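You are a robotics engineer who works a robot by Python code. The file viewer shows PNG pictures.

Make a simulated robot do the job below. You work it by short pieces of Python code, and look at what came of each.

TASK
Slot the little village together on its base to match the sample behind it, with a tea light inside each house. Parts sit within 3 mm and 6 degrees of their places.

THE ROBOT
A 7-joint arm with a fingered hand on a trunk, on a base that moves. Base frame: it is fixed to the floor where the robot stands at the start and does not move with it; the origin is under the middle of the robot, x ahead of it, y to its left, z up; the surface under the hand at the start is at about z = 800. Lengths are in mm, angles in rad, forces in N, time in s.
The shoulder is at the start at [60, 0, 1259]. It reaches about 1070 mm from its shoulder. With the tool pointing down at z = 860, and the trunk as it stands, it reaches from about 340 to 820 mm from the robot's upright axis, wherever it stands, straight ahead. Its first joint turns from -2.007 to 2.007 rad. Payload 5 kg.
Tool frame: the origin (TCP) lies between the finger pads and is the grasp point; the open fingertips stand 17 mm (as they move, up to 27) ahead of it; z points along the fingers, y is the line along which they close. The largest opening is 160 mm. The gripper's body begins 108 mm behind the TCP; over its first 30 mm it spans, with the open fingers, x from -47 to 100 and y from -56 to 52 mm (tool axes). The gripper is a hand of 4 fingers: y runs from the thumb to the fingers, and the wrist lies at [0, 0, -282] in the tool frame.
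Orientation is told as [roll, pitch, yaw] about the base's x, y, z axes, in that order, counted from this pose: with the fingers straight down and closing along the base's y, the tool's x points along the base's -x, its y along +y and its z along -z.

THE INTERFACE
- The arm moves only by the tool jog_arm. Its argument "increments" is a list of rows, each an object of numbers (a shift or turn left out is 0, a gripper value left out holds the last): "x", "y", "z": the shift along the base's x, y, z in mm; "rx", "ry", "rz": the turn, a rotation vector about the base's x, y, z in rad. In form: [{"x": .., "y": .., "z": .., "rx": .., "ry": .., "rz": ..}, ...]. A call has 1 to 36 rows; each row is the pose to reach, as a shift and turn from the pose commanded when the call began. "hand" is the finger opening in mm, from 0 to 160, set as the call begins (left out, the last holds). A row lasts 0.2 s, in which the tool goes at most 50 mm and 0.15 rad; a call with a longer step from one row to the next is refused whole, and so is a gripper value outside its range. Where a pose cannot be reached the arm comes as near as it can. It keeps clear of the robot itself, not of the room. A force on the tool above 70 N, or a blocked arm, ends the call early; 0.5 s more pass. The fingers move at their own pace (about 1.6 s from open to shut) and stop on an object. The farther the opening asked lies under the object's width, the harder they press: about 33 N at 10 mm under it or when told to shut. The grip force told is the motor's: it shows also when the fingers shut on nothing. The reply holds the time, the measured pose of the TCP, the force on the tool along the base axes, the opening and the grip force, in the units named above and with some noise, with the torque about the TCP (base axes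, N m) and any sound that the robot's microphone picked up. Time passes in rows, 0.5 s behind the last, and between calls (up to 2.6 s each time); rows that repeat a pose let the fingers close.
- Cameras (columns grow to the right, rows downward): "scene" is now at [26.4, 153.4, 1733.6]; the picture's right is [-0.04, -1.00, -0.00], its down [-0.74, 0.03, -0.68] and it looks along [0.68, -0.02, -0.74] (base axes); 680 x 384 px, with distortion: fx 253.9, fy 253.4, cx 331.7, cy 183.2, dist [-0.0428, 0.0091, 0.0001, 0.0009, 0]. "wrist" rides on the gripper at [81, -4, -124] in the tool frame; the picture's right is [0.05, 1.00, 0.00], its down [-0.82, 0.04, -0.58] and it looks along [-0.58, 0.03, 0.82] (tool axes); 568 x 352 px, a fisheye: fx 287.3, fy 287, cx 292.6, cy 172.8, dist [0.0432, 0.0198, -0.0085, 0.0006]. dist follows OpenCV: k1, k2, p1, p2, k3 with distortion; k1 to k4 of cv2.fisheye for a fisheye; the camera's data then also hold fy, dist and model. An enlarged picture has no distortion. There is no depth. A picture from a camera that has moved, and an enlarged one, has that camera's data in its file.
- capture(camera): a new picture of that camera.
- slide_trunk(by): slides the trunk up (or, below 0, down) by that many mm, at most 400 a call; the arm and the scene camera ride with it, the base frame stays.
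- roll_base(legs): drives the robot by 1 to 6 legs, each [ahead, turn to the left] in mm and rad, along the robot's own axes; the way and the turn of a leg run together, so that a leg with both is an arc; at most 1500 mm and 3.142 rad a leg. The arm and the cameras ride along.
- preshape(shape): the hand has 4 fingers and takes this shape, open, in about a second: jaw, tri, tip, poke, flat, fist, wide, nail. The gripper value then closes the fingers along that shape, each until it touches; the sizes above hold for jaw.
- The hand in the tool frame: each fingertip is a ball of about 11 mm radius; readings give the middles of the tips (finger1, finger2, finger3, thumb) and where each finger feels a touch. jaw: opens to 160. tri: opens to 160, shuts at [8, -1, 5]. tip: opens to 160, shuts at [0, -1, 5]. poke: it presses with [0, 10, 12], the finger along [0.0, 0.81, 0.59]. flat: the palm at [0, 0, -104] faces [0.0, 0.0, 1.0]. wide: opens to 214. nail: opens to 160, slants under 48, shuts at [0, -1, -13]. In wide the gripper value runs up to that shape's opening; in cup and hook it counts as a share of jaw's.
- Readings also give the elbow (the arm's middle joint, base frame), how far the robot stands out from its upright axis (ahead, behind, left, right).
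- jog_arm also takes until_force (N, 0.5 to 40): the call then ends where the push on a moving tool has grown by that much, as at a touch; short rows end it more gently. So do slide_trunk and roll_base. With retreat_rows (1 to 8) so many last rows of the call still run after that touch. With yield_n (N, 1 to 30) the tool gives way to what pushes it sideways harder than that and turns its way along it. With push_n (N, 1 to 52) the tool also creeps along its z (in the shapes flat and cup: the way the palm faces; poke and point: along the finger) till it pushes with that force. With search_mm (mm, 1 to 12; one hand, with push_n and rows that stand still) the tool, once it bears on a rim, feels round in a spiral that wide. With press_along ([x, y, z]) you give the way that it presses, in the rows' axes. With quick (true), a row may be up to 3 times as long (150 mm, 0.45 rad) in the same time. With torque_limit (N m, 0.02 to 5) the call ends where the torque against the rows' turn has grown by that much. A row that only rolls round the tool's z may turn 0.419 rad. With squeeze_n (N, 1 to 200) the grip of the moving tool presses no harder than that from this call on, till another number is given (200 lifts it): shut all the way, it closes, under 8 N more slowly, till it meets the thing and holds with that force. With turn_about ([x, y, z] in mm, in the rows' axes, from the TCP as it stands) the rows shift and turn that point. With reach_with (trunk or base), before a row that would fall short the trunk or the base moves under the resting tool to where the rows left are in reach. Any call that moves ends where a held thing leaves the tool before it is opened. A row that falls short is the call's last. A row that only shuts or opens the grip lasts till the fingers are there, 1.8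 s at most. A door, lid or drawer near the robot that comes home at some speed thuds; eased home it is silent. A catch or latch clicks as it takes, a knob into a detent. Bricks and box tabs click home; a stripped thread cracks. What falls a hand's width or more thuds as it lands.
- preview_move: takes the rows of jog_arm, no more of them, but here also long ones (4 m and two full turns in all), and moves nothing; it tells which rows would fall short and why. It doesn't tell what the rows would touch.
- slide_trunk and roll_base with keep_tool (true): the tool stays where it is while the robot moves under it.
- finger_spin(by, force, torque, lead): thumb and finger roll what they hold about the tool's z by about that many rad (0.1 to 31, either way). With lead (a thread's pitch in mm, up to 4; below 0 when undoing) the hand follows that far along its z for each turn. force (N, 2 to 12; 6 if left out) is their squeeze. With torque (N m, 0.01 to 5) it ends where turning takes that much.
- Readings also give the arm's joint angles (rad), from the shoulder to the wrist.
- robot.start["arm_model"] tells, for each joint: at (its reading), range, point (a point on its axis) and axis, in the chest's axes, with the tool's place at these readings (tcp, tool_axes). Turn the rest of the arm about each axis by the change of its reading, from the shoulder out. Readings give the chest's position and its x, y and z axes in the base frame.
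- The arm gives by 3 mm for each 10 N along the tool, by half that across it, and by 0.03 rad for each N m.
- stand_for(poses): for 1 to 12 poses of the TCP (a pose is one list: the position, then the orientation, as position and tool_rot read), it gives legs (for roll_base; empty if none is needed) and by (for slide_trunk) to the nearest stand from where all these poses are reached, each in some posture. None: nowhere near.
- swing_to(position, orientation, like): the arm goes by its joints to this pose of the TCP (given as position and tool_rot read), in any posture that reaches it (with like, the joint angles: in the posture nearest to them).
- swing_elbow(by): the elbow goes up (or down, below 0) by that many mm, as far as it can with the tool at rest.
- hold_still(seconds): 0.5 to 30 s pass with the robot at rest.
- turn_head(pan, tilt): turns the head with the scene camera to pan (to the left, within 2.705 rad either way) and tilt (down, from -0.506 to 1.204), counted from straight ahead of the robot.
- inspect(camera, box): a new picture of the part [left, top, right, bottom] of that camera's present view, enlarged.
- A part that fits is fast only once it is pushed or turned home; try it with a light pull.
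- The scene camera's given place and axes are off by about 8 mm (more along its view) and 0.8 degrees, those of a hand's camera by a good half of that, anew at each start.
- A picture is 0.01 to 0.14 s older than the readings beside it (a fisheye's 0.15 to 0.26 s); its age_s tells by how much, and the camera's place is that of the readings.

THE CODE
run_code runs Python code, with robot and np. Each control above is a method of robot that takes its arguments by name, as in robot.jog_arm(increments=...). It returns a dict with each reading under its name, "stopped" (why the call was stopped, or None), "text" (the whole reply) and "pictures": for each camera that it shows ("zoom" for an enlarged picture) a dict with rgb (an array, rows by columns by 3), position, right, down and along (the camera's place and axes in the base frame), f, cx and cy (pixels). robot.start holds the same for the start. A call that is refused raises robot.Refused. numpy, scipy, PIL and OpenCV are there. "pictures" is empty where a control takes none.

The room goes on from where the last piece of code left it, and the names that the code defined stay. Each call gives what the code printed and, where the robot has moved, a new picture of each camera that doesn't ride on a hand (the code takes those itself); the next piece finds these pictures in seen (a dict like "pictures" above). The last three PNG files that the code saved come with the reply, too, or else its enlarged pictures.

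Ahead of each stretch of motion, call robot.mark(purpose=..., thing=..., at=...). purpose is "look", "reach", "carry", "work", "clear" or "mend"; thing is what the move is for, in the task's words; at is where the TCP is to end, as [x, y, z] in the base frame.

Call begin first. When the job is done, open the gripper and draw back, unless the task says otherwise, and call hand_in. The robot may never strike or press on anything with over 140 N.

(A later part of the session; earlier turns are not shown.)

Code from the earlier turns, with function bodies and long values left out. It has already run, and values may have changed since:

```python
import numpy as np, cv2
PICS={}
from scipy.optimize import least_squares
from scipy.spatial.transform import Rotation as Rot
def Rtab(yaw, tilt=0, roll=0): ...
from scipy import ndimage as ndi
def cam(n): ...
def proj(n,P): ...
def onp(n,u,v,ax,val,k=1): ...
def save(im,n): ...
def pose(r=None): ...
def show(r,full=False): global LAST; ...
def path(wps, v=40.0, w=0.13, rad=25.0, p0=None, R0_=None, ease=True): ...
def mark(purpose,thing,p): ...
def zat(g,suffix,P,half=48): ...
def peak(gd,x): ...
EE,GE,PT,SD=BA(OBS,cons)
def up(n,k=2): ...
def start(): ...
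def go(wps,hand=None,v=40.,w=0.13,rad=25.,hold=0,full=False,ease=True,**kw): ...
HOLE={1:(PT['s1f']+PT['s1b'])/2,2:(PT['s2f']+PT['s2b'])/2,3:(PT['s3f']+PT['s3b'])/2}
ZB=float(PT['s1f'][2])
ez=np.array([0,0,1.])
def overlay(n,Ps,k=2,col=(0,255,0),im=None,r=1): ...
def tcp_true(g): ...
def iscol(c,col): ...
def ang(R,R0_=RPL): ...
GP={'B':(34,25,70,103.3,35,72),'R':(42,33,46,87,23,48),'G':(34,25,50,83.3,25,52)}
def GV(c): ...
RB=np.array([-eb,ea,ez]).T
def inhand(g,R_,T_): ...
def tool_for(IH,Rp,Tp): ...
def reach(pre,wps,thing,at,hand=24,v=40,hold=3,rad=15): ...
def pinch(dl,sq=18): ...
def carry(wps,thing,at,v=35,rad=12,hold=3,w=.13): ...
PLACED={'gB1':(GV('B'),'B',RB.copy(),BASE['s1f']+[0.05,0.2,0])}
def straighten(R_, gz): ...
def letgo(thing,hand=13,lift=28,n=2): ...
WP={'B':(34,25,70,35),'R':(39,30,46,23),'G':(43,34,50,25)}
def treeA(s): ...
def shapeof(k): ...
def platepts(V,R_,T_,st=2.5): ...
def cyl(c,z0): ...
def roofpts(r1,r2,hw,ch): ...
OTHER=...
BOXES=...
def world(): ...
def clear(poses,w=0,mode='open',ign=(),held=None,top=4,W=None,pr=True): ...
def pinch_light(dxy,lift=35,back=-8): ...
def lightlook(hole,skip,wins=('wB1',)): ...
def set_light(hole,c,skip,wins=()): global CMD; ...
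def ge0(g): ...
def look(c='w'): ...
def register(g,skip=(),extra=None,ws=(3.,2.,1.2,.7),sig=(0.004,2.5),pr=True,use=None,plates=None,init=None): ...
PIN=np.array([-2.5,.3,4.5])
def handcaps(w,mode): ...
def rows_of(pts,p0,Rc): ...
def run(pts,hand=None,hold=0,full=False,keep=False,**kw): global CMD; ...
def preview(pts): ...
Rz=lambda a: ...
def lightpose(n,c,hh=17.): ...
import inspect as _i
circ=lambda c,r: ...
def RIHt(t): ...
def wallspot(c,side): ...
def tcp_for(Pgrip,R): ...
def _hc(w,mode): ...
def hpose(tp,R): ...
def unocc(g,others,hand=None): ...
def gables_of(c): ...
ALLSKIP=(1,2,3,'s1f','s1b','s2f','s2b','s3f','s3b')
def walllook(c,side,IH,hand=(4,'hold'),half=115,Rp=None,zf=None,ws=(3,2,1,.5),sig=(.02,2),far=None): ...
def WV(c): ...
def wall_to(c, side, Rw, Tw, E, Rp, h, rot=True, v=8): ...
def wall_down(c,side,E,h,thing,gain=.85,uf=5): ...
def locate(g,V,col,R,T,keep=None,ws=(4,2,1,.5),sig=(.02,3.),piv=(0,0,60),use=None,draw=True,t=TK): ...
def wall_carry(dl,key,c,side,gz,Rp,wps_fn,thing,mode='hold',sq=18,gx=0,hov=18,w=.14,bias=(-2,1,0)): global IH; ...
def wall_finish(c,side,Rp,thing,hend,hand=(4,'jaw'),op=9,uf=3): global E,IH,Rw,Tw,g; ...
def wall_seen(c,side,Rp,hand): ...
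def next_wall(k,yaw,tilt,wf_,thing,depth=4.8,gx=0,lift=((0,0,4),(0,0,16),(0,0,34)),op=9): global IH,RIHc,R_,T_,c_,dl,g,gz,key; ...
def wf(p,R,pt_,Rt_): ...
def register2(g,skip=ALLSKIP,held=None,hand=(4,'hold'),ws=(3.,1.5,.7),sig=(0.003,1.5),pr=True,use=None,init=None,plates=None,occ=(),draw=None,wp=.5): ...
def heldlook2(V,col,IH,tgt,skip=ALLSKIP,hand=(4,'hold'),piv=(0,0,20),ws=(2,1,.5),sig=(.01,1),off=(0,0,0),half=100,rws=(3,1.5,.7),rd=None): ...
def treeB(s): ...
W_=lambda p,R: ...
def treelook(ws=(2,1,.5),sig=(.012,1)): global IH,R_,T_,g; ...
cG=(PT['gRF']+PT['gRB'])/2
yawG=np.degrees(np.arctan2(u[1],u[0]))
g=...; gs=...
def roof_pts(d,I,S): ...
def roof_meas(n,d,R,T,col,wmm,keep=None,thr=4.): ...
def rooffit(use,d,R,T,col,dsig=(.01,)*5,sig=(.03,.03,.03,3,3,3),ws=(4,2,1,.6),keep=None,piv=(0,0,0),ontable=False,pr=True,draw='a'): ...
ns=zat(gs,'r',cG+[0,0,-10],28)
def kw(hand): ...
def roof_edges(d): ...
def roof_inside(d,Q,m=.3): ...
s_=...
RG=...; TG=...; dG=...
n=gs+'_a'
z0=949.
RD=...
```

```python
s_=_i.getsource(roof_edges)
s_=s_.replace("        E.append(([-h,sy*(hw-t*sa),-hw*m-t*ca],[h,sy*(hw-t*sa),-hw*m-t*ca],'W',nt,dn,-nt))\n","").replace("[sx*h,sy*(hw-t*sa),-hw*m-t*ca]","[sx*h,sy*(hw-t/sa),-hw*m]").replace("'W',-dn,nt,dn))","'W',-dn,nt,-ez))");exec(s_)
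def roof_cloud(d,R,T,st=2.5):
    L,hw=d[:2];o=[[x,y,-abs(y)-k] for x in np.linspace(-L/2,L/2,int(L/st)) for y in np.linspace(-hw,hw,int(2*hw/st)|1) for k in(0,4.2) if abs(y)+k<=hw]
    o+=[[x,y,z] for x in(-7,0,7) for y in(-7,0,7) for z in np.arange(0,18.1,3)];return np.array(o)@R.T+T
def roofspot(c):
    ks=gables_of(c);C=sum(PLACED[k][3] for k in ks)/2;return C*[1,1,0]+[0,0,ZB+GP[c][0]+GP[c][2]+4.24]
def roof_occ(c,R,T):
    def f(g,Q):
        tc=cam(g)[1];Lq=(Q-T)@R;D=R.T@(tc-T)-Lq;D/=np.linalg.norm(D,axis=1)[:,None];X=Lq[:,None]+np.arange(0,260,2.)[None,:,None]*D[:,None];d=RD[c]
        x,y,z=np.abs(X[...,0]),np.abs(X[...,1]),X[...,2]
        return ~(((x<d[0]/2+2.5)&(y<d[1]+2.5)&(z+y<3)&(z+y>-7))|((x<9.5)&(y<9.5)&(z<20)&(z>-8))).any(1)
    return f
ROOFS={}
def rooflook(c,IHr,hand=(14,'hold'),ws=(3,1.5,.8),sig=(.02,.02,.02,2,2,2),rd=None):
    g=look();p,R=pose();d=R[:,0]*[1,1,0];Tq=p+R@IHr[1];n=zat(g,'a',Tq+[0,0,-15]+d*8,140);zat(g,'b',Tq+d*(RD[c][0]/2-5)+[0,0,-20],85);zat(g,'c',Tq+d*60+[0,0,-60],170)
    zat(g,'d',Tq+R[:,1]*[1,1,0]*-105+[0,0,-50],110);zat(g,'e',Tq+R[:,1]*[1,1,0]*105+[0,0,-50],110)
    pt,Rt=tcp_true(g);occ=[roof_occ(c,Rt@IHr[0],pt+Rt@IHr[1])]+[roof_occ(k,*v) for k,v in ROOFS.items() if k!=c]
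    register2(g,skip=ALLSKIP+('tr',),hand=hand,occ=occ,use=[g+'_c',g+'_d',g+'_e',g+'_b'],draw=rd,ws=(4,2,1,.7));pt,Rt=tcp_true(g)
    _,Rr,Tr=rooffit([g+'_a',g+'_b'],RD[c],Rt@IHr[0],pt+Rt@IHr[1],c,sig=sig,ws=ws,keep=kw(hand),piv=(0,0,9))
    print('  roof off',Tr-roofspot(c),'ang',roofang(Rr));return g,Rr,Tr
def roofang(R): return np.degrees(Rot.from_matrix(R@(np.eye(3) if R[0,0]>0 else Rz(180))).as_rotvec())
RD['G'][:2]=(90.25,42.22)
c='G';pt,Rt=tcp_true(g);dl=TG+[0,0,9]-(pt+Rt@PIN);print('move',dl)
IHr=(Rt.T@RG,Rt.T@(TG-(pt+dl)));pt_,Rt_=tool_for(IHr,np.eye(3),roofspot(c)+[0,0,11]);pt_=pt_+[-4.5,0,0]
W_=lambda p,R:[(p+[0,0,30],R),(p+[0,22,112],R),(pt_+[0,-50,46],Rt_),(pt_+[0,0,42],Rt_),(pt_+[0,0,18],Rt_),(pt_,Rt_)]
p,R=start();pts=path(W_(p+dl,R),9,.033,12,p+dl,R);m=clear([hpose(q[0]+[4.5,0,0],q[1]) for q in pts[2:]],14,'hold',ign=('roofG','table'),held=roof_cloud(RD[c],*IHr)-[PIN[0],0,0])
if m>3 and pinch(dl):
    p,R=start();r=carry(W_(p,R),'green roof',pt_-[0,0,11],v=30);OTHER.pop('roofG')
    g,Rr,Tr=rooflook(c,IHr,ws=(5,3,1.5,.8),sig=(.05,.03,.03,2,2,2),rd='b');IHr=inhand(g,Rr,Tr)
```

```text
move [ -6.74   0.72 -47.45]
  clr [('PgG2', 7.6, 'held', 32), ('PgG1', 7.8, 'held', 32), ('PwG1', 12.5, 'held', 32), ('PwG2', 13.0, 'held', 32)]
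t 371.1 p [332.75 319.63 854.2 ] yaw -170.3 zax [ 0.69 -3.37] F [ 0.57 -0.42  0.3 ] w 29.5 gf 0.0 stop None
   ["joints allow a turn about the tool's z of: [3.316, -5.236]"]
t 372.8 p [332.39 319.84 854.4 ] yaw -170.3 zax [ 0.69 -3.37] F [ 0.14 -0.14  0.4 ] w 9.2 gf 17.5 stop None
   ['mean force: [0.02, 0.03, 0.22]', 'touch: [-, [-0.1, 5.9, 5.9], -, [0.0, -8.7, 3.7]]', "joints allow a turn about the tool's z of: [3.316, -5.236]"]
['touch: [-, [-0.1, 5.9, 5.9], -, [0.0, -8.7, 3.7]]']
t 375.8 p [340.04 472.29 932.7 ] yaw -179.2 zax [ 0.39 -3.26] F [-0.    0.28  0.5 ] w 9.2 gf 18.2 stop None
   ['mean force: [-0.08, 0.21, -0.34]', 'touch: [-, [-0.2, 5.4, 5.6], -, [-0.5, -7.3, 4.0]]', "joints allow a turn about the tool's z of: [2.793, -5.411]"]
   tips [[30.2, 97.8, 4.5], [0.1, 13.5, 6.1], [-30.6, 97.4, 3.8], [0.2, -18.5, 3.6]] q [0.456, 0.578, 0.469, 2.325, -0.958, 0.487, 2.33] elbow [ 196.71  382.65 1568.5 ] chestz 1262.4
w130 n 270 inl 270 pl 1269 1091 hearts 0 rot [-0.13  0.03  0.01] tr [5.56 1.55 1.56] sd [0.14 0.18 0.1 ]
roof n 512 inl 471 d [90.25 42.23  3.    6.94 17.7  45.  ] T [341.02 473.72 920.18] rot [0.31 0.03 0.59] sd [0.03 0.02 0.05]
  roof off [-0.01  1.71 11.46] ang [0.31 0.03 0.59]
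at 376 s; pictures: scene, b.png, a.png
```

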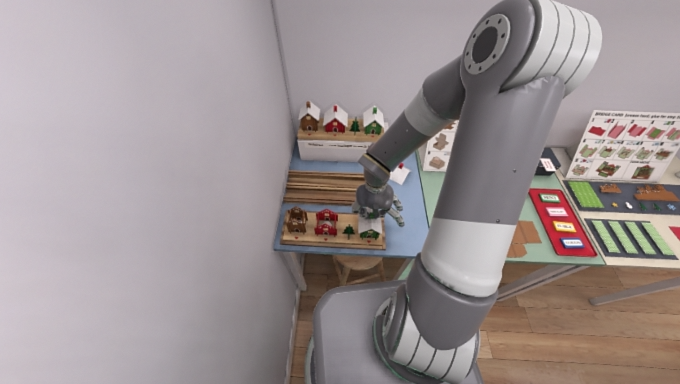

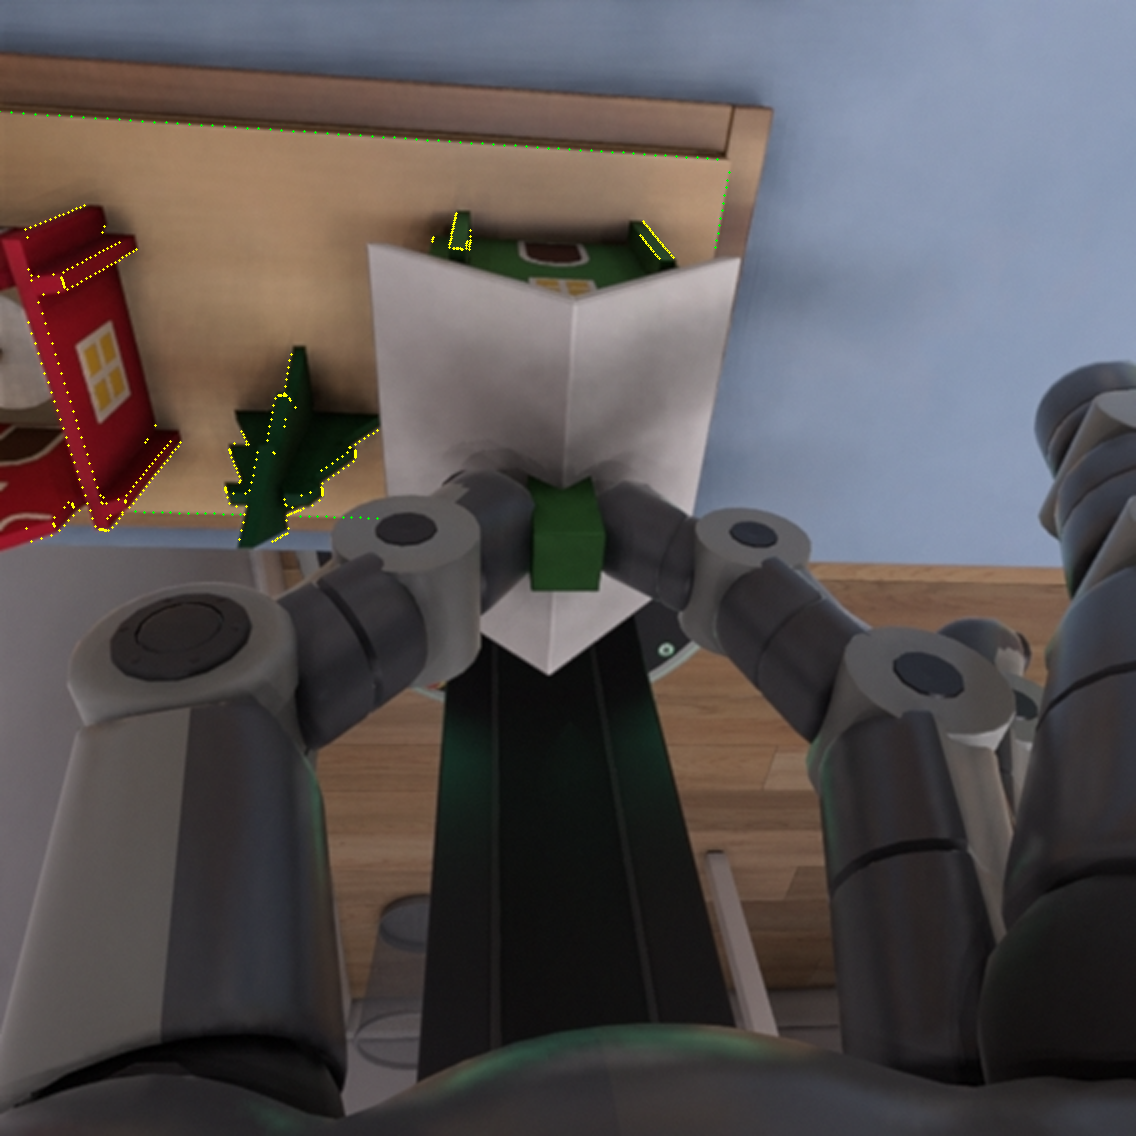

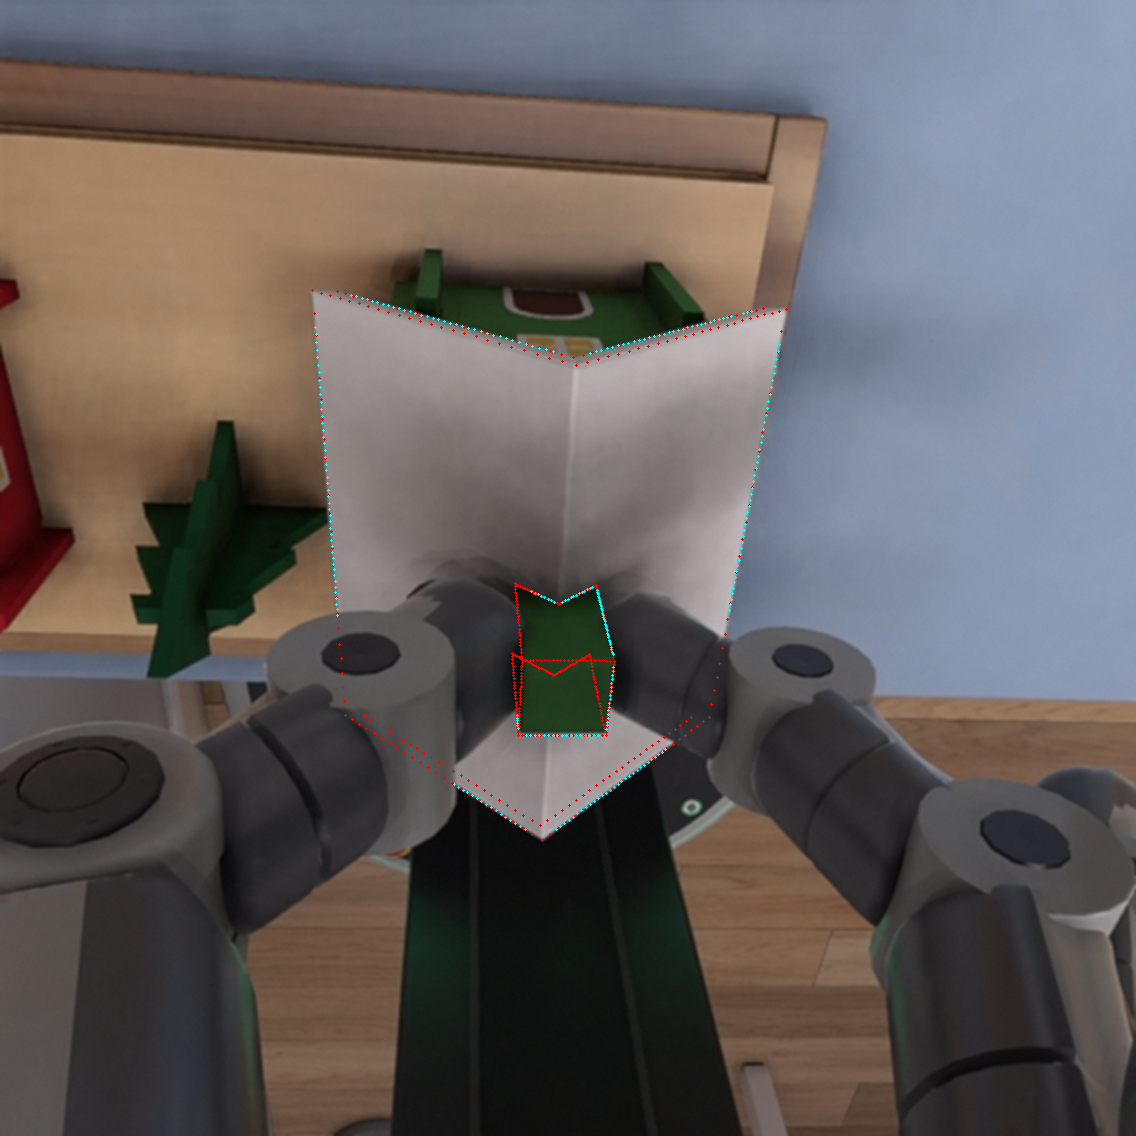

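```python
def roof_to(c,Rr,Tr,h,gain=.9):
    p,R=start();Rg=np.eye(3) if Rr[0,0]>0 else Rz(180);dR=Rg@Rr.T
    if np.degrees(Rot.from_matrix(dR).magnitude())<.9: dR=np.eye(3)
    e=Tr-roofspot(c);q=Tr+dR@(p-Tr)-e*[gain,gain,1]+[0,0,h];Rn=dR@R;mid=q*[1,1,0]+[0,0,(p[2]+q[2])/2+1]
    return go([(mid,Rn),(q,Rn)],v=3.5,w=.04,ease=False,hold=3,keep=True)
def roof_down(c,Tr,thing):
    p,R=start();e=Tr-roofspot(c);q=p-e*[.85,.85,0]*(np.abs(e)>.35);mark('carry',thing+' onto its house',q-[0,0,e[2]])
    return run([(q-[0,0,z],R) for z in np.arange(.5,e[2]+2.1,1.)],until_force=2.5,keep=True,hold=1)
roof_to(c,Rr,Tr,3.5);g,Rr,Tr=rooflook(c,IHr);IHr=inhand(g,Rr,Tr)
if np.abs((Tr-roofspot(c))[:2]).max()<2:
    r=roof_down(c,Tr,'green roof');g,Rr,Tr=rooflook(c,IHr)
```

```text
t 377.1 p [339.9  472.72 924.7 ] yaw -179.2 zax [ 0.27 -3.26] F [ 0.21  0.21 -1.2 ] w 9.2 gf 18.2 stop None
   ['mean force: [-0.03, -0.13, -0.25]', 'touch: [-, [0.4, 6.5, 6.4], -, [-0.3, -8.0, 3.8]]', "joints allow a turn about the tool's z of: [2.793, -5.585]"]
w131 n 266 inl 266 pl 1249 1045 hearts 0 rot [-0.03 -0.04  0.18] tr [5.39 1.94 0.7 ] sd [0.13 0.19 0.1 ]
roof n 507 inl 478 d [90.25 42.23  3.    6.94 17.7  45.  ] T [342.01 472.67 912.83] rot [0.29 0.04 0.64] sd [0.03 0.02 0.05]
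  roof off [0.98 0.67 4.11] ang [0.29 0.04 0.64]
t 379.0 p [337.8  469.44 922.3 ] yaw -179.2 zax [ 0.27 -3.26] F [0.21 0.36 1.6 ] w 9.2 gf 18.1 stop stopped in row 7: the force on the tool changed by as much as was asked; the commanded pose now lies on the row's line, as far along as the tool got
   ['touch: [-, [-0.6, 6.5, 5.8], -, [0.2, -7.7, 4.0]]', "joints allow a turn about the tool's z of: [2.793, -5.585]", "stopped in row 7: the force on the tool changed by as much as was asked; the commanded pose now lies on the row's line, as far along as the tool got"]
w132 n 252 inl 252 pl 1167 998 hearts 0 rot [-0.05  0.03  0.03] tr [4.73 0.98 1.44] sd [0.13 0.19 0.09]
roof n 502 inl 473 d [90.25 42.23  3.    6.94 17.7  45.  ] T [340.26 471.3  909.38] rot [0.36 0.38 0.4 ] sd [0.03 0.02 0.05]
  roof off [-0.77 -0.71  0.67] ang [0.36 0.38 0.4 ]
at 379 s; pictures: scene, a.png
```

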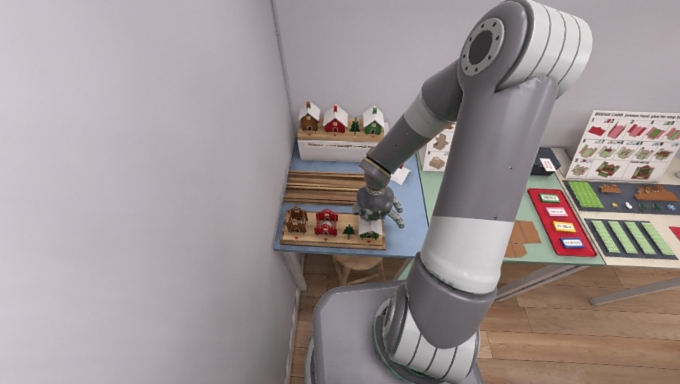

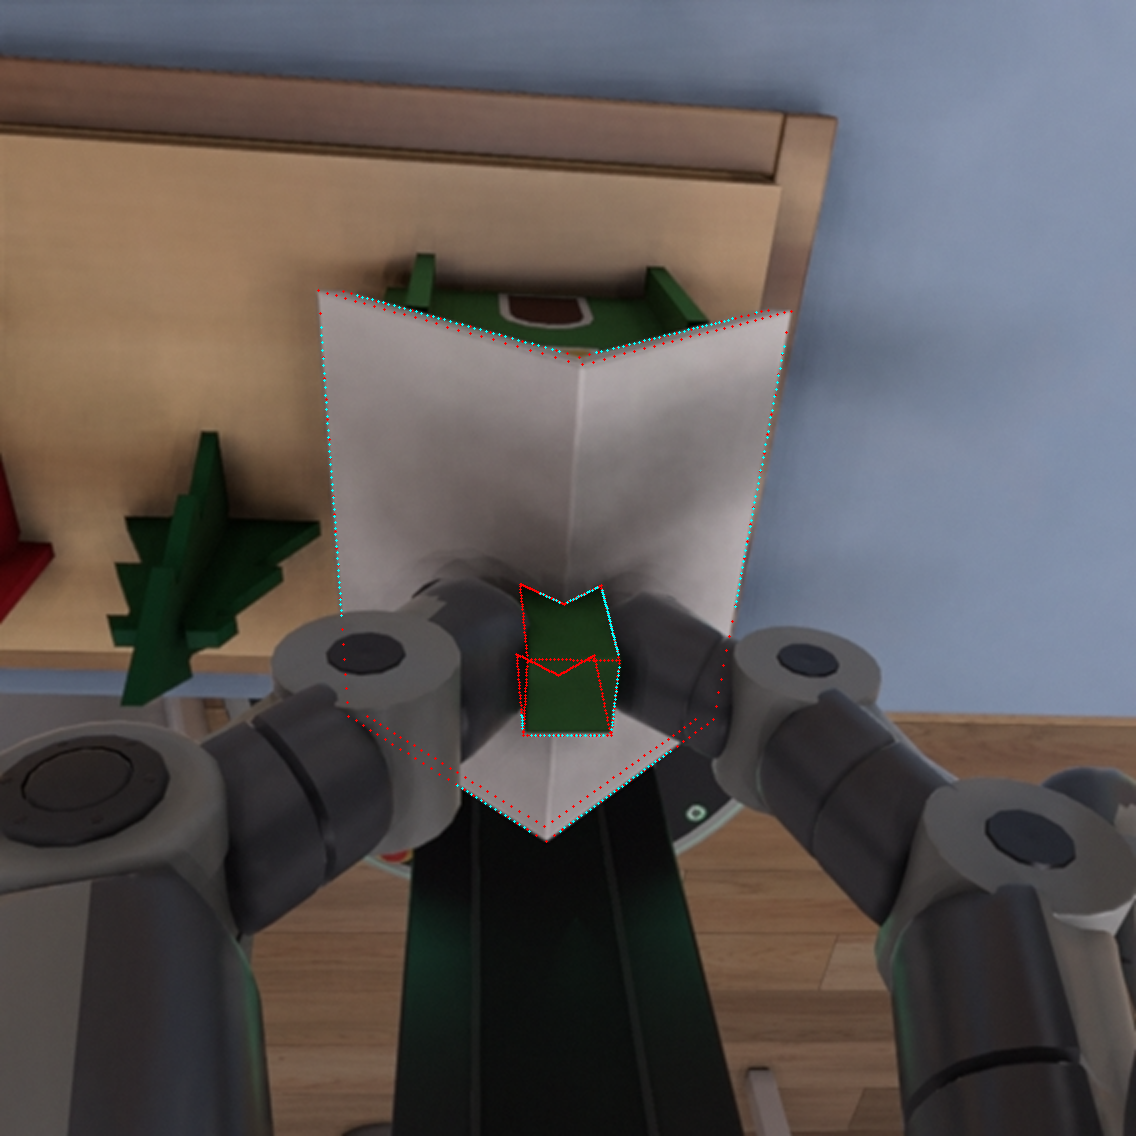

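```python
p,R=letgo('green roof',hand=26)
run([(p+[0,0,z],R) for z in(3,12,28)],hand=26,keep=True)
ROOFS['G']=(np.eye(3),roofspot('G'));OTHER['PG']=roof_cloud(RD['G'],*ROOFS['G'])
c='R';cR=(PT['rR1']+PT['rR2'])/2;u=PT['rR2']-PT['rR1'];yawR=np.degrees(np.arctan2(u[1],u[0]))
gs=look('s');ns=zat(gs,'r',cR+[0,0,-15],28);zat(gs,'h',HOLE[2],57);zat(gs,'i',HOLE[1],57);register2(gs,use=[gs+'_h',gs+'_i'],occ=[roof_occ('G',*ROOFS['G'])],plates=[k for k in PLACED if k[1] in 'RB'])
dR_,RR,TR=rooffit([ns],RD['R'],Rz(yawR),cR*[1,1,0]+[0,0,848.4],'R',dsig=(.5,.5,.01,.01,.01,.01),sig=(.002,.002,.04,3,3,.3),draw='b')
yawR=np.degrees(np.arctan2(RR[1,0],RR[0,0]))
OTHER['roofR']=roof_cloud(RD['R'],RR,TR)
tR=Rtab(yawR-180,0,-3.3);tp=tcp_for(TR+[0,0,9],tR)
p,R=start()
wps=[(p+[0,-4,14],R),(np.array([470,400,965.]),Rtab(-150,0,-3.3)),(tp+[-14,4,76],tR),(tp+[0,0,60],tR),(tp+[0,0,45],tR)]
pts=path(wps,10,.033,15,p,R);m=clear([hpose(*q) for q in pts[1:]],30,'open')
m2=clear([hpose(tp+[0,0,z],tR) for z in(20,0)],30,'open',ign=('roofR',));clear([hpose(tp+[0,0,z],tR) for z in(20,0)],13,'hold',ign=('roofR',))
r=None
if min(m,m2)>8: r=reach(None,wps,'red roof',tp,hand=30)
if r is not None and not r['stopped']:
    g=look();n=zat(g,'a',TR+[0,0,-10],130);zat(g,'b',TR,55)
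    _,RR2,TR2=rooffit([g+'_a',g+'_b'],dR_,RR,TR,'R',sig=(.004,.004,.03,5,5,3),ws=(6,3,1.5,.7),keep=kw((30,'open')))
    pt,Rt=tcp_true(g);dl=TR2+[0,0,9]-(pt+Rt@PIN);print('move',dl);save(up(g),'c')
```

```text
t 380.3 p [337.87 469.37 922.1 ] yaw -179.2 zax [ 0.39 -3.26] F [ 0.   -0.57 -0.3 ] w 25.7 gf 0.1 stop None
   ['mean force: [-0.02, 0.13, 0.77]', "joints allow a turn about the tool's z of: [2.793, -5.585]"]
t 381.4 p [339.06 470.87 949.6 ] yaw -179.2 zax [ 0.39 -3.26] F [ 0.14 -0.14  0.2 ] w 25.7 gf 0.0 stop None
   ["joints allow a turn about the tool's z of: [2.793, -5.411]"]
s233 n 401 inl 401 pl 2365 1882 hearts 5 rot [ 0.05 -0.1   0.02] tr [-1.77 -0.97 -0.6 ] sd [0.49 0.57 0.19]
roof n 266 inl 254 d [81.64 50.02  3.    6.93 17.7  45.  ] T [633.48 326.95 848.19] rot [-0.23 -0.18 56.79] sd [0.07 0.26 0.3 ]
  clr [('board', 7.0, [-30, 126, -12], 38), ('PG', 15.4, [0, -27, 4], 0), ('shouses', 24.3, [88, 4, -122], 38), ('roofR', 27.4, [0, -27, 4], 39)]
  clr [('board', 7.0, [-30, 126, -12], 0), ('roofB', 23.8, [30, 126, -12], 1), ('shouses', 24.3, [88, 4, -122], 0), ('sbase', 27.6, [88, 4, -122], 1)]
  clr [('roofB', 19.1, [30, 94, 6], 1), ('board', 23.7, [-30, 94, 6], 0), ('shouses', 24.3, [88, 4, -122], 0), ('sbase', 27.6, [88, 4, -122], 1)]
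at 381 s; pictures: scene, b.png
```

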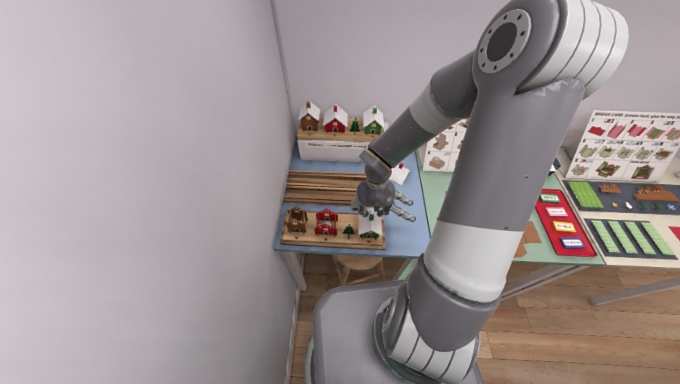

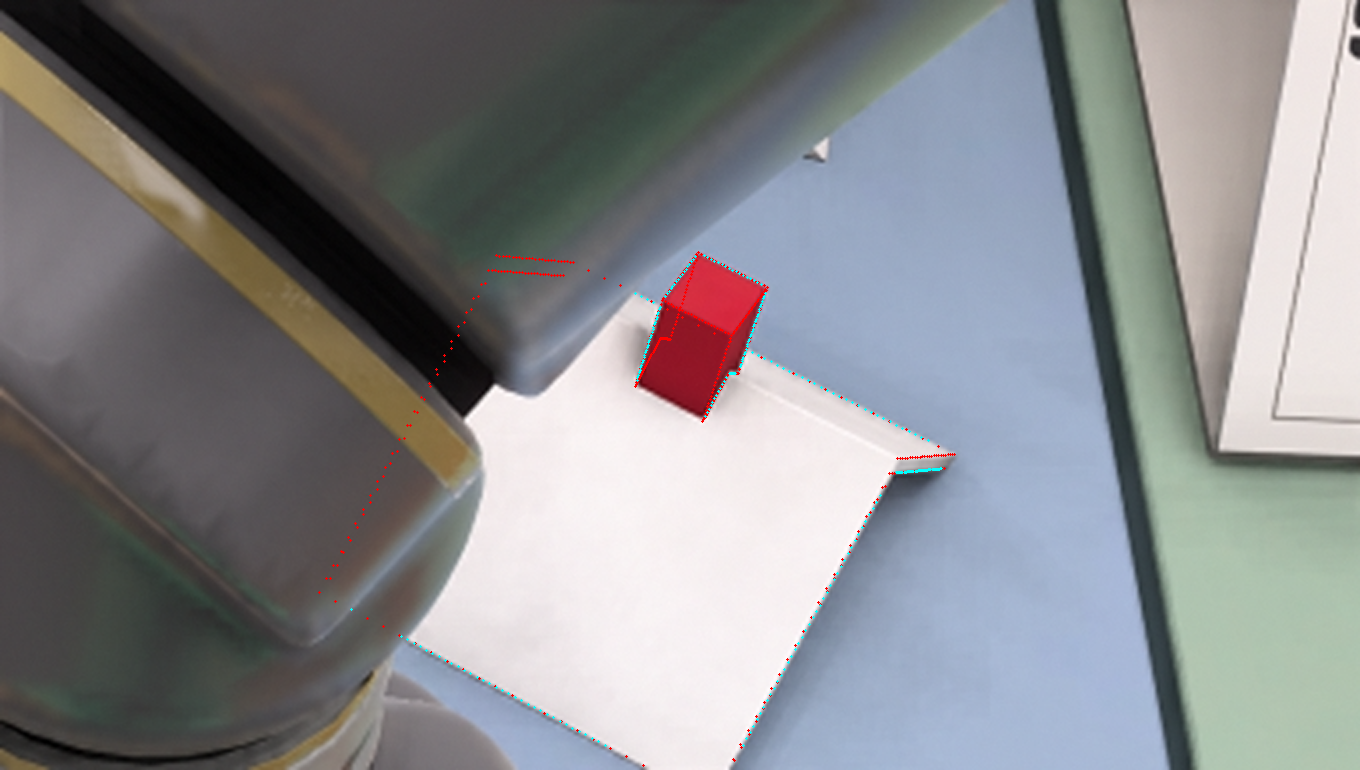

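```python
print(onp(ns,1213,455,2,798.5,2),onp(ns,1125,0,2,798.5,2),onp(ns,1345,462,2,798.5,2))
for k in ('s229','s223'):
    print(k,[kk for kk in PICS if kk.startswith(k)])
n=zat(gs,'k',np.array([720,200,880.]),57);save(up(n),'a')
save(up('s223'),'b')
```

```text
[654.97 216.47 798.5 ] [772.7  216.42 798.5 ] [654.42 191.73 798.5 ]
s229 ['s229', 's229_a', 's229_r', 's229_h', 's229_i', 's229_sG', 's229_sR', 's229_sB']
s223 ['s223', 's223_a', 's223_b']
at 381 s; pictures: a.png, b.png
```

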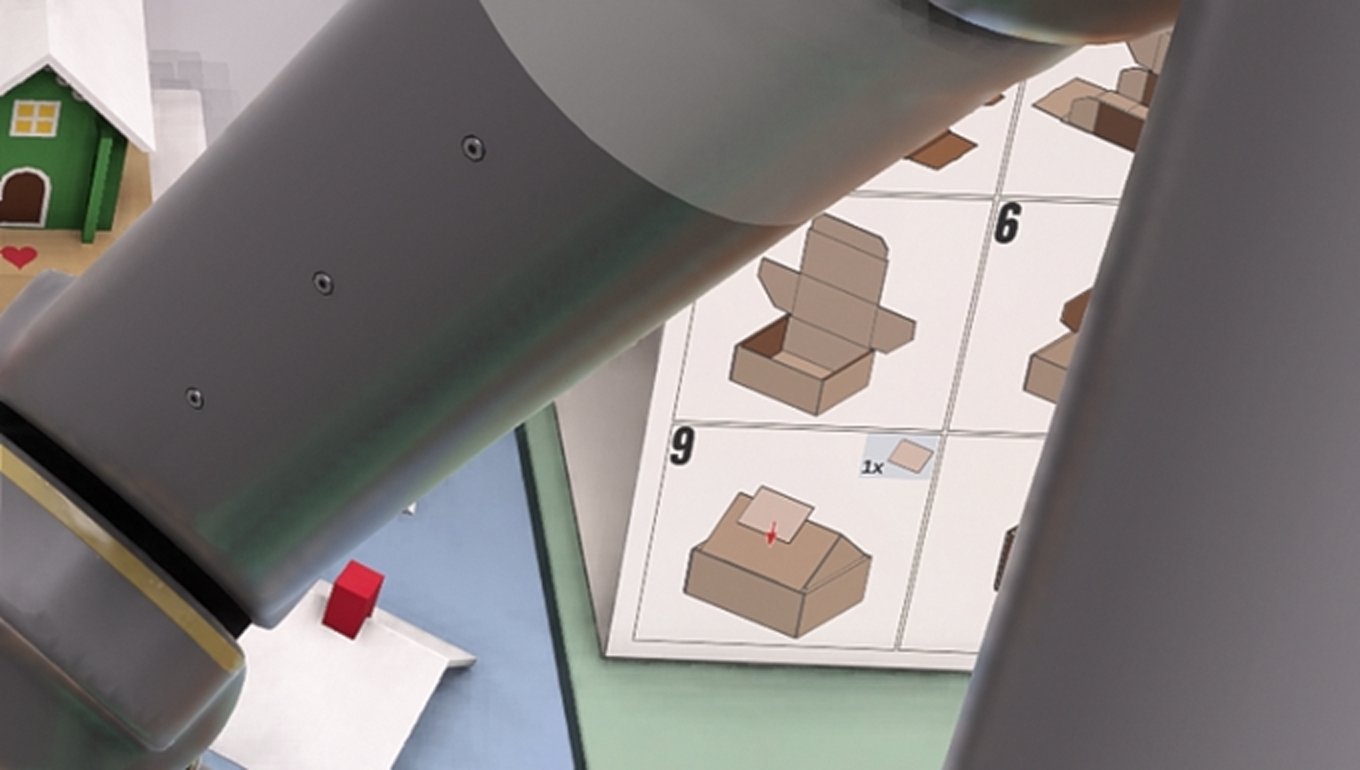

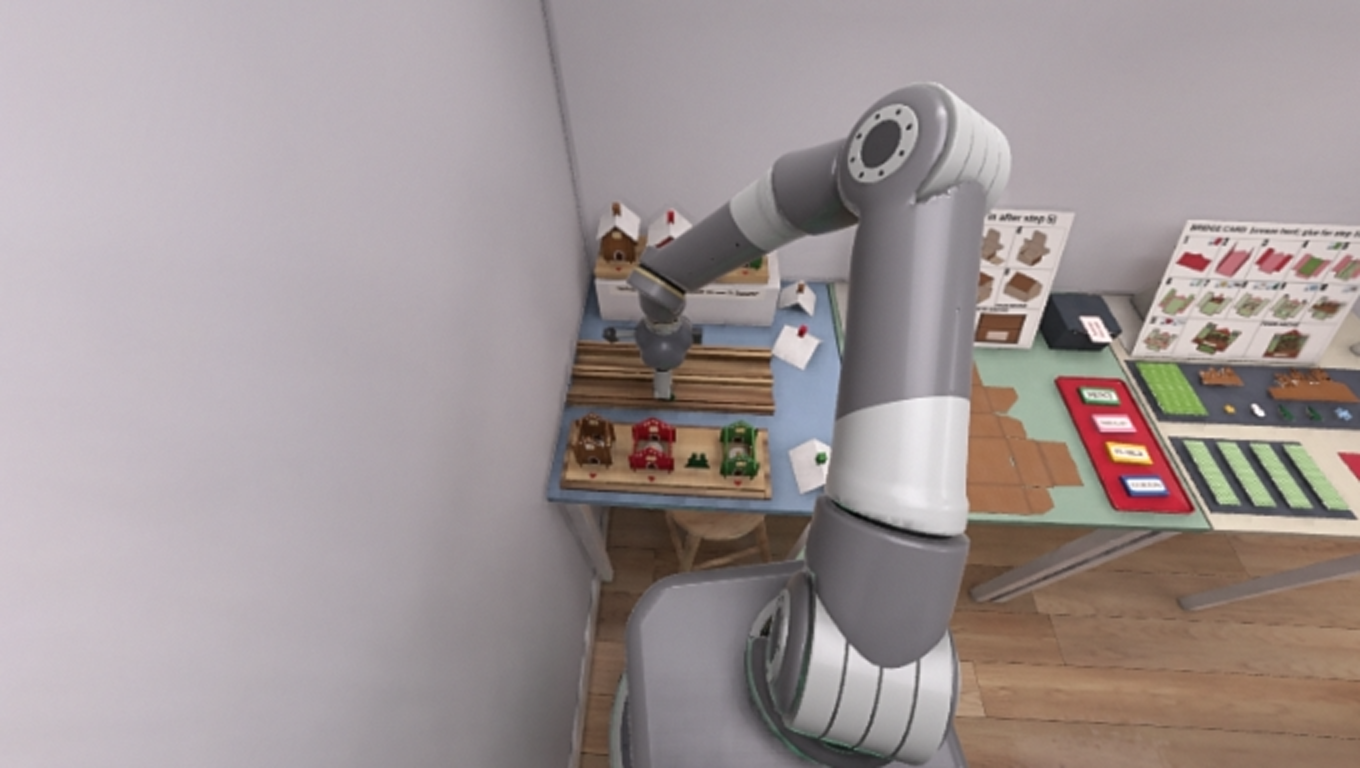

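```python
BOXES['board']=([650,-200,790],[850,217,1010])
RD['R'][:2]=(82.1,50.15)
tR=Rtab(yawR-180,0,-3.5);tp=tcp_for(TR+[0,0,9.5],tR)
p,R=start()
wps=[(p+[0,-4,14],R),(np.array([470,400,965.]),Rtab(-150,0,-3.5)),(tp+[-14,4,76],tR),(tp+[0,0,60],tR),(tp+[0,0,45],tR)]
pts=path(wps,10,.033,15,p,R);m=clear([hpose(*q) for q in pts[1:]],60,'jaw')
m2=clear([hpose(tp+[0,0,z],tR) for z in(20,0)],30,'jaw',ign=('roofR',))
r=None
if min(m,m2)>8:
    mark('reach','red roof',tp);r=robot.preshape(shape='jaw');CMD=None;show(r)
    r=reach(None,wps,'red roof',tp,hand=30)
if r is not None and not r['stopped']:
    g=look();n=zat(g,'a',TR+[0,0,-10],130);zat(g,'b',TR,55)
    _,RR2,TR2=rooffit([g+'_a',g+'_b'],RD['R'],RR,TR,'R',sig=(.004,.004,.03,5,5,3),ws=(6,3,1.5,.7),keep=kw((30,'jaw')))
    pt,Rt=tcp_true(g);dl=TR2+[0,0,9.5]-(pt+Rt@PIN);print('move',dl);save(up(g),'c')
    gs=look('s');ns=zat(gs,'r',roofspot('G')+[0,20,-35],34);zat(gs,'h',HOLE[2],57);zat(gs,'i',HOLE[1],57);register2(gs,use=[gs+'_h',gs+'_i',ns],occ=[roof_occ('G',*ROOFS['G'])])
    _,Rq,Tq=rooffit([ns],RD['G'],*ROOFS['G'],'G',sig=(.02,.02,.03,3,3,1),draw='b');print('green roof',Tq-roofspot('G'),roofang(Rq))
```

```text
clr [('PG', 23.0, [0, -43, 4], 4), ('shouses', 24.6, [88, 4, -122], 38), ('roofR', 36.8, [0, -43, 4], 39), ('box', 40.8, [30, 40, 6], 35)]
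  clr [('shouses', 24.6, [88, 4, -122], 0), ('sbase', 28.2, [88, 4, -122], 1), ('box', 37.1, [30, 25, 6], 0), ('table', 43.7, [0, -27, 4], 1)]
t 382.3 p [338.71 470.65 949.5 ] yaw -179.2 zax [ 0.39 -3.26] F [ 0.57 -0.56 -0.2 ] w 160.2 gf 0.0 stop None
t 385.6 p [633.62 328.48 905.9 ] yaw -123.3 zax [ 2.73 -1.79] F [-0.06 -0.78  0.2 ] w 30.3 gf 0.0 stop None
   ['mean force: [0.08, -0.4, 0.05]', "joints allow a turn about the tool's z of: [3.665, -3.665]"]
   tips [[29.4, 24.4, 7.1], [0.5, 25.1, 6.2], [-29.7, 24.4, 7.1], [-0.2, -28.3, 4.6]] q [0.681, 1.14, 0.635, 1.295, -1.07, 1.054, 0.597] elbow [ 289.3  274.7 1396.9] chestz 1263.4
roof n 483 inl 463 d [82.11 50.15  3.    6.89 17.7  45.  ] T [632.81 326.84 848.69] rot [ 0.09  0.2  56.7 ] sd [0.03 0.01 0.07]
move [ -3.15  -2.28 -43.14]
s235 n 435 inl 435 pl 3290 2551 hearts 5 rot [ 0.05 -0.06  0.03] tr [-0.34 -0.86 -1.04] sd [0.44 0.52 0.15]
roof n 384 inl 367 d [90.25 42.23  3.    6.93 17.7  45.  ] T [340.9  471.81 907.67] rot [-0.1   0.15 -0.26] sd [0.16 0.04 0.32]
green roof [-0.12 -0.2  -1.05] [-0.1   0.15 -0.26]
at 386 s; pictures: scene, a.png, c.png, b.png
```

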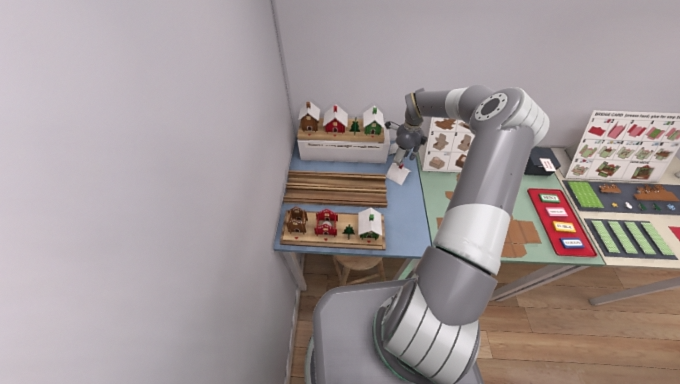

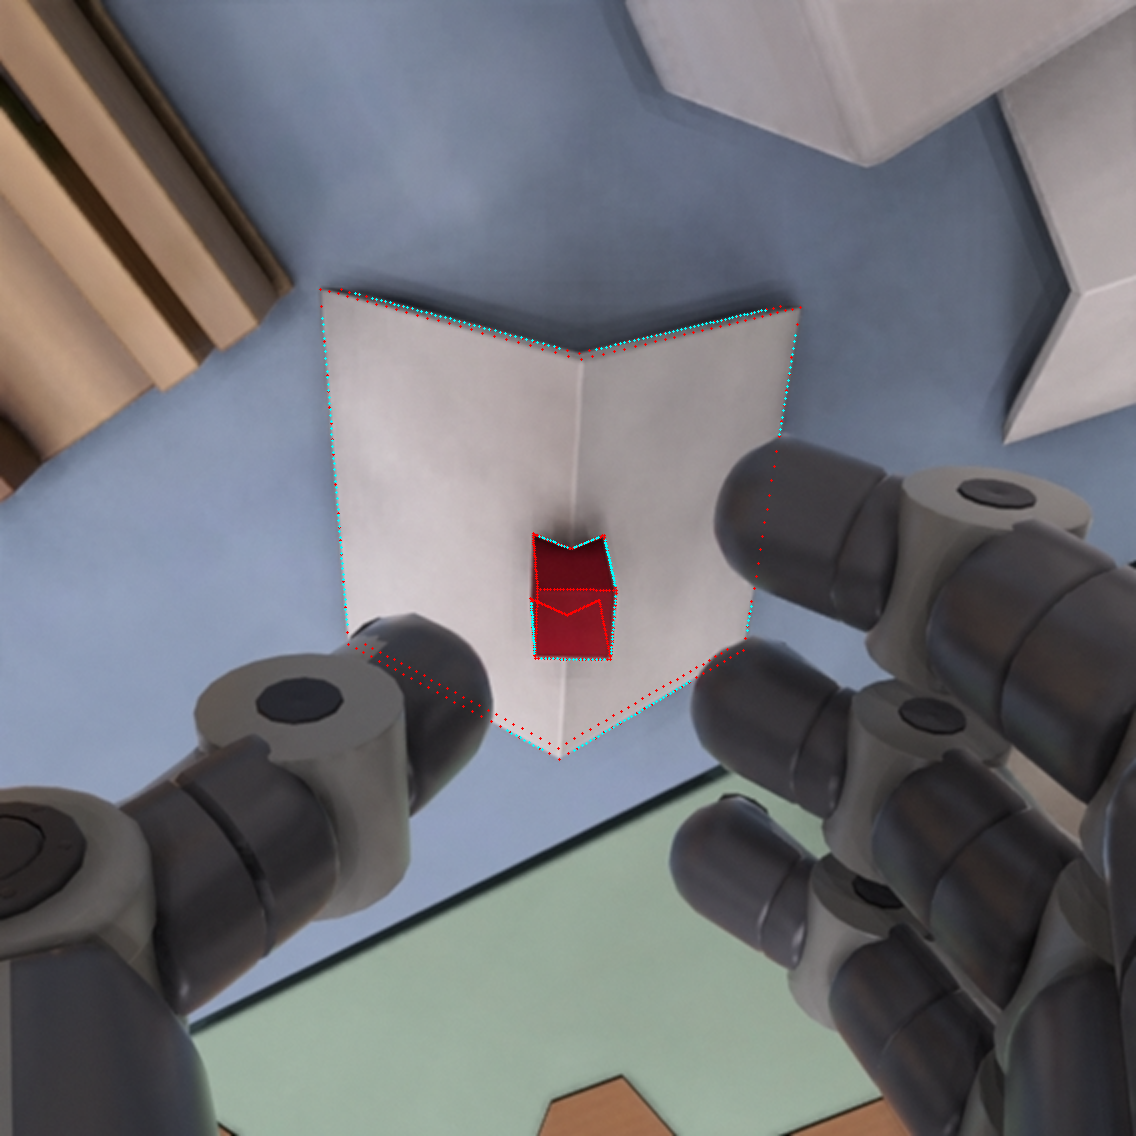

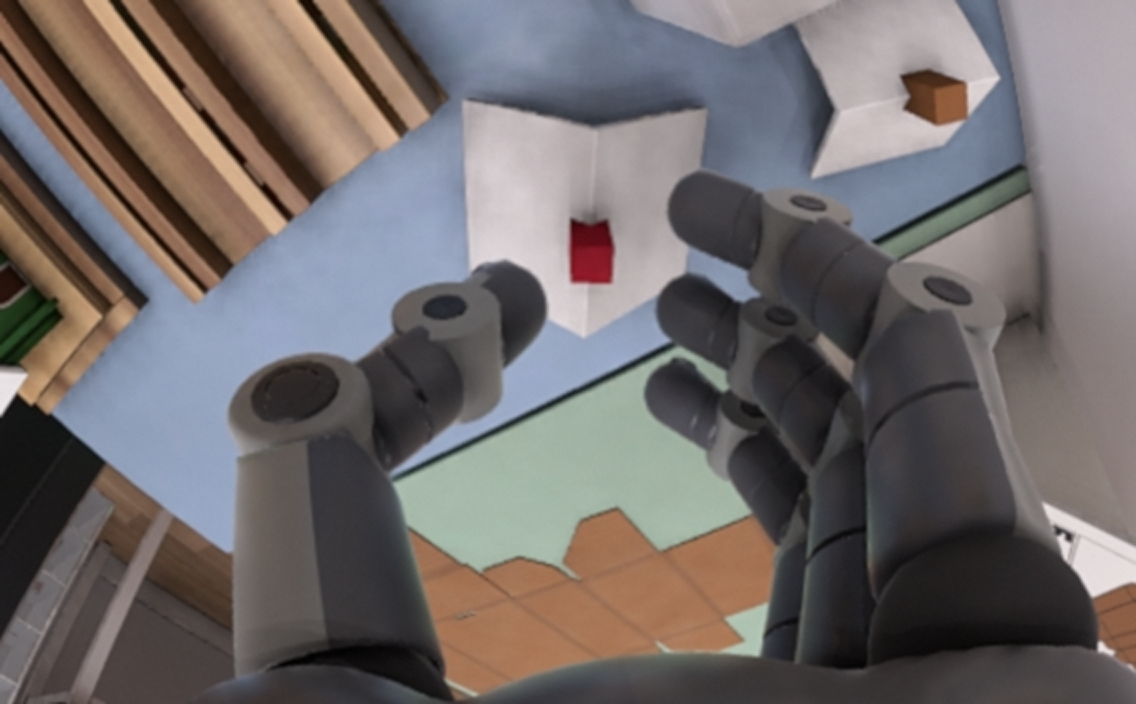

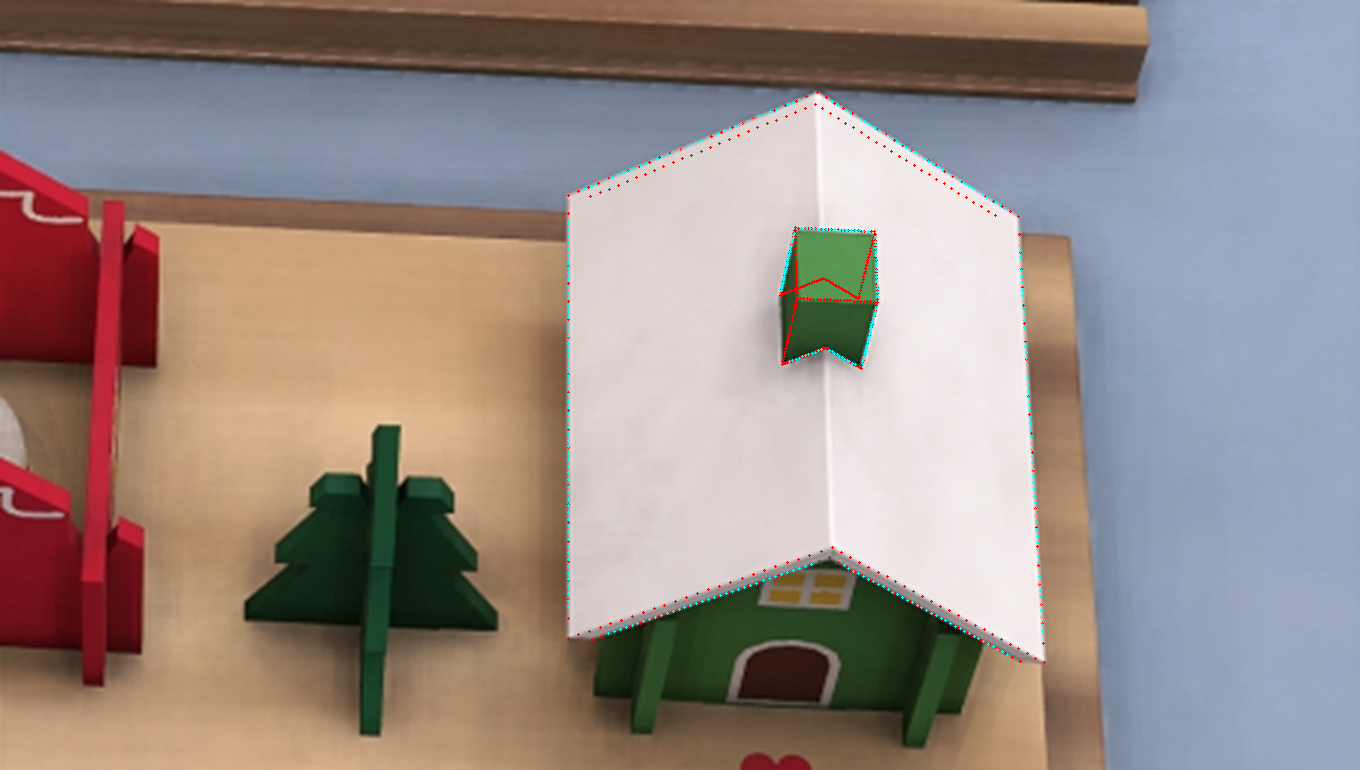

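```python
cB=(PT['bR1']+PT['bR2'])/2;u=PT['bR2']-PT['bR1'];yawB=np.degrees(np.arctan2(u[1],u[0]))
nb=zat(g,'B',cB+[0,0,-15],75);zat(g,'X',np.array([720,385,900.]),110)
_,RBr,TB=rooffit([nb],RD['B'],Rz(yawB),cB*[1,1,0]+[0,0,840.8],'B',sig=(.003,.003,.04,4,4,.5),ws=(5,3,1.5,.7),keep=kw((30,'jaw')))
n=g+'_a';print('box foot',onp(n,868,166,2,798.8,2),onp(n,1136,8,2,798.8,2),onp(n,665,90,2,798.8,2))
n=g+'_X';pts=[[692,382,z] for z in np.arange(799,928,4)]+[[a,382,927.3] for a in np.arange(692,850,4)]+[[a,382,799] for a in np.arange(692,850,4)]+[[692,b,799] for b in np.arange(382,440,4)]
pts=np.array([q for q in pts if ((np.array(q)-cam(n)[1])@cam(n)[0])[2]>20],float);save(overlay(n,pts,r=2),'b')
```

```text
roof n 314 inl 303 d [72.2 42.2  3.   6.9 17.7 45. ] T [770.82 314.05 839.84] rot [ -0.13  -0.12 -13.06] sd [0.06 0.04 0.1 ]
box foot [719.   350.69 798.8 ] [771.56 348.92 798.8 ] [690.14 382.58 798.8 ]
at 386 s; pictures: a.png, b.png
```

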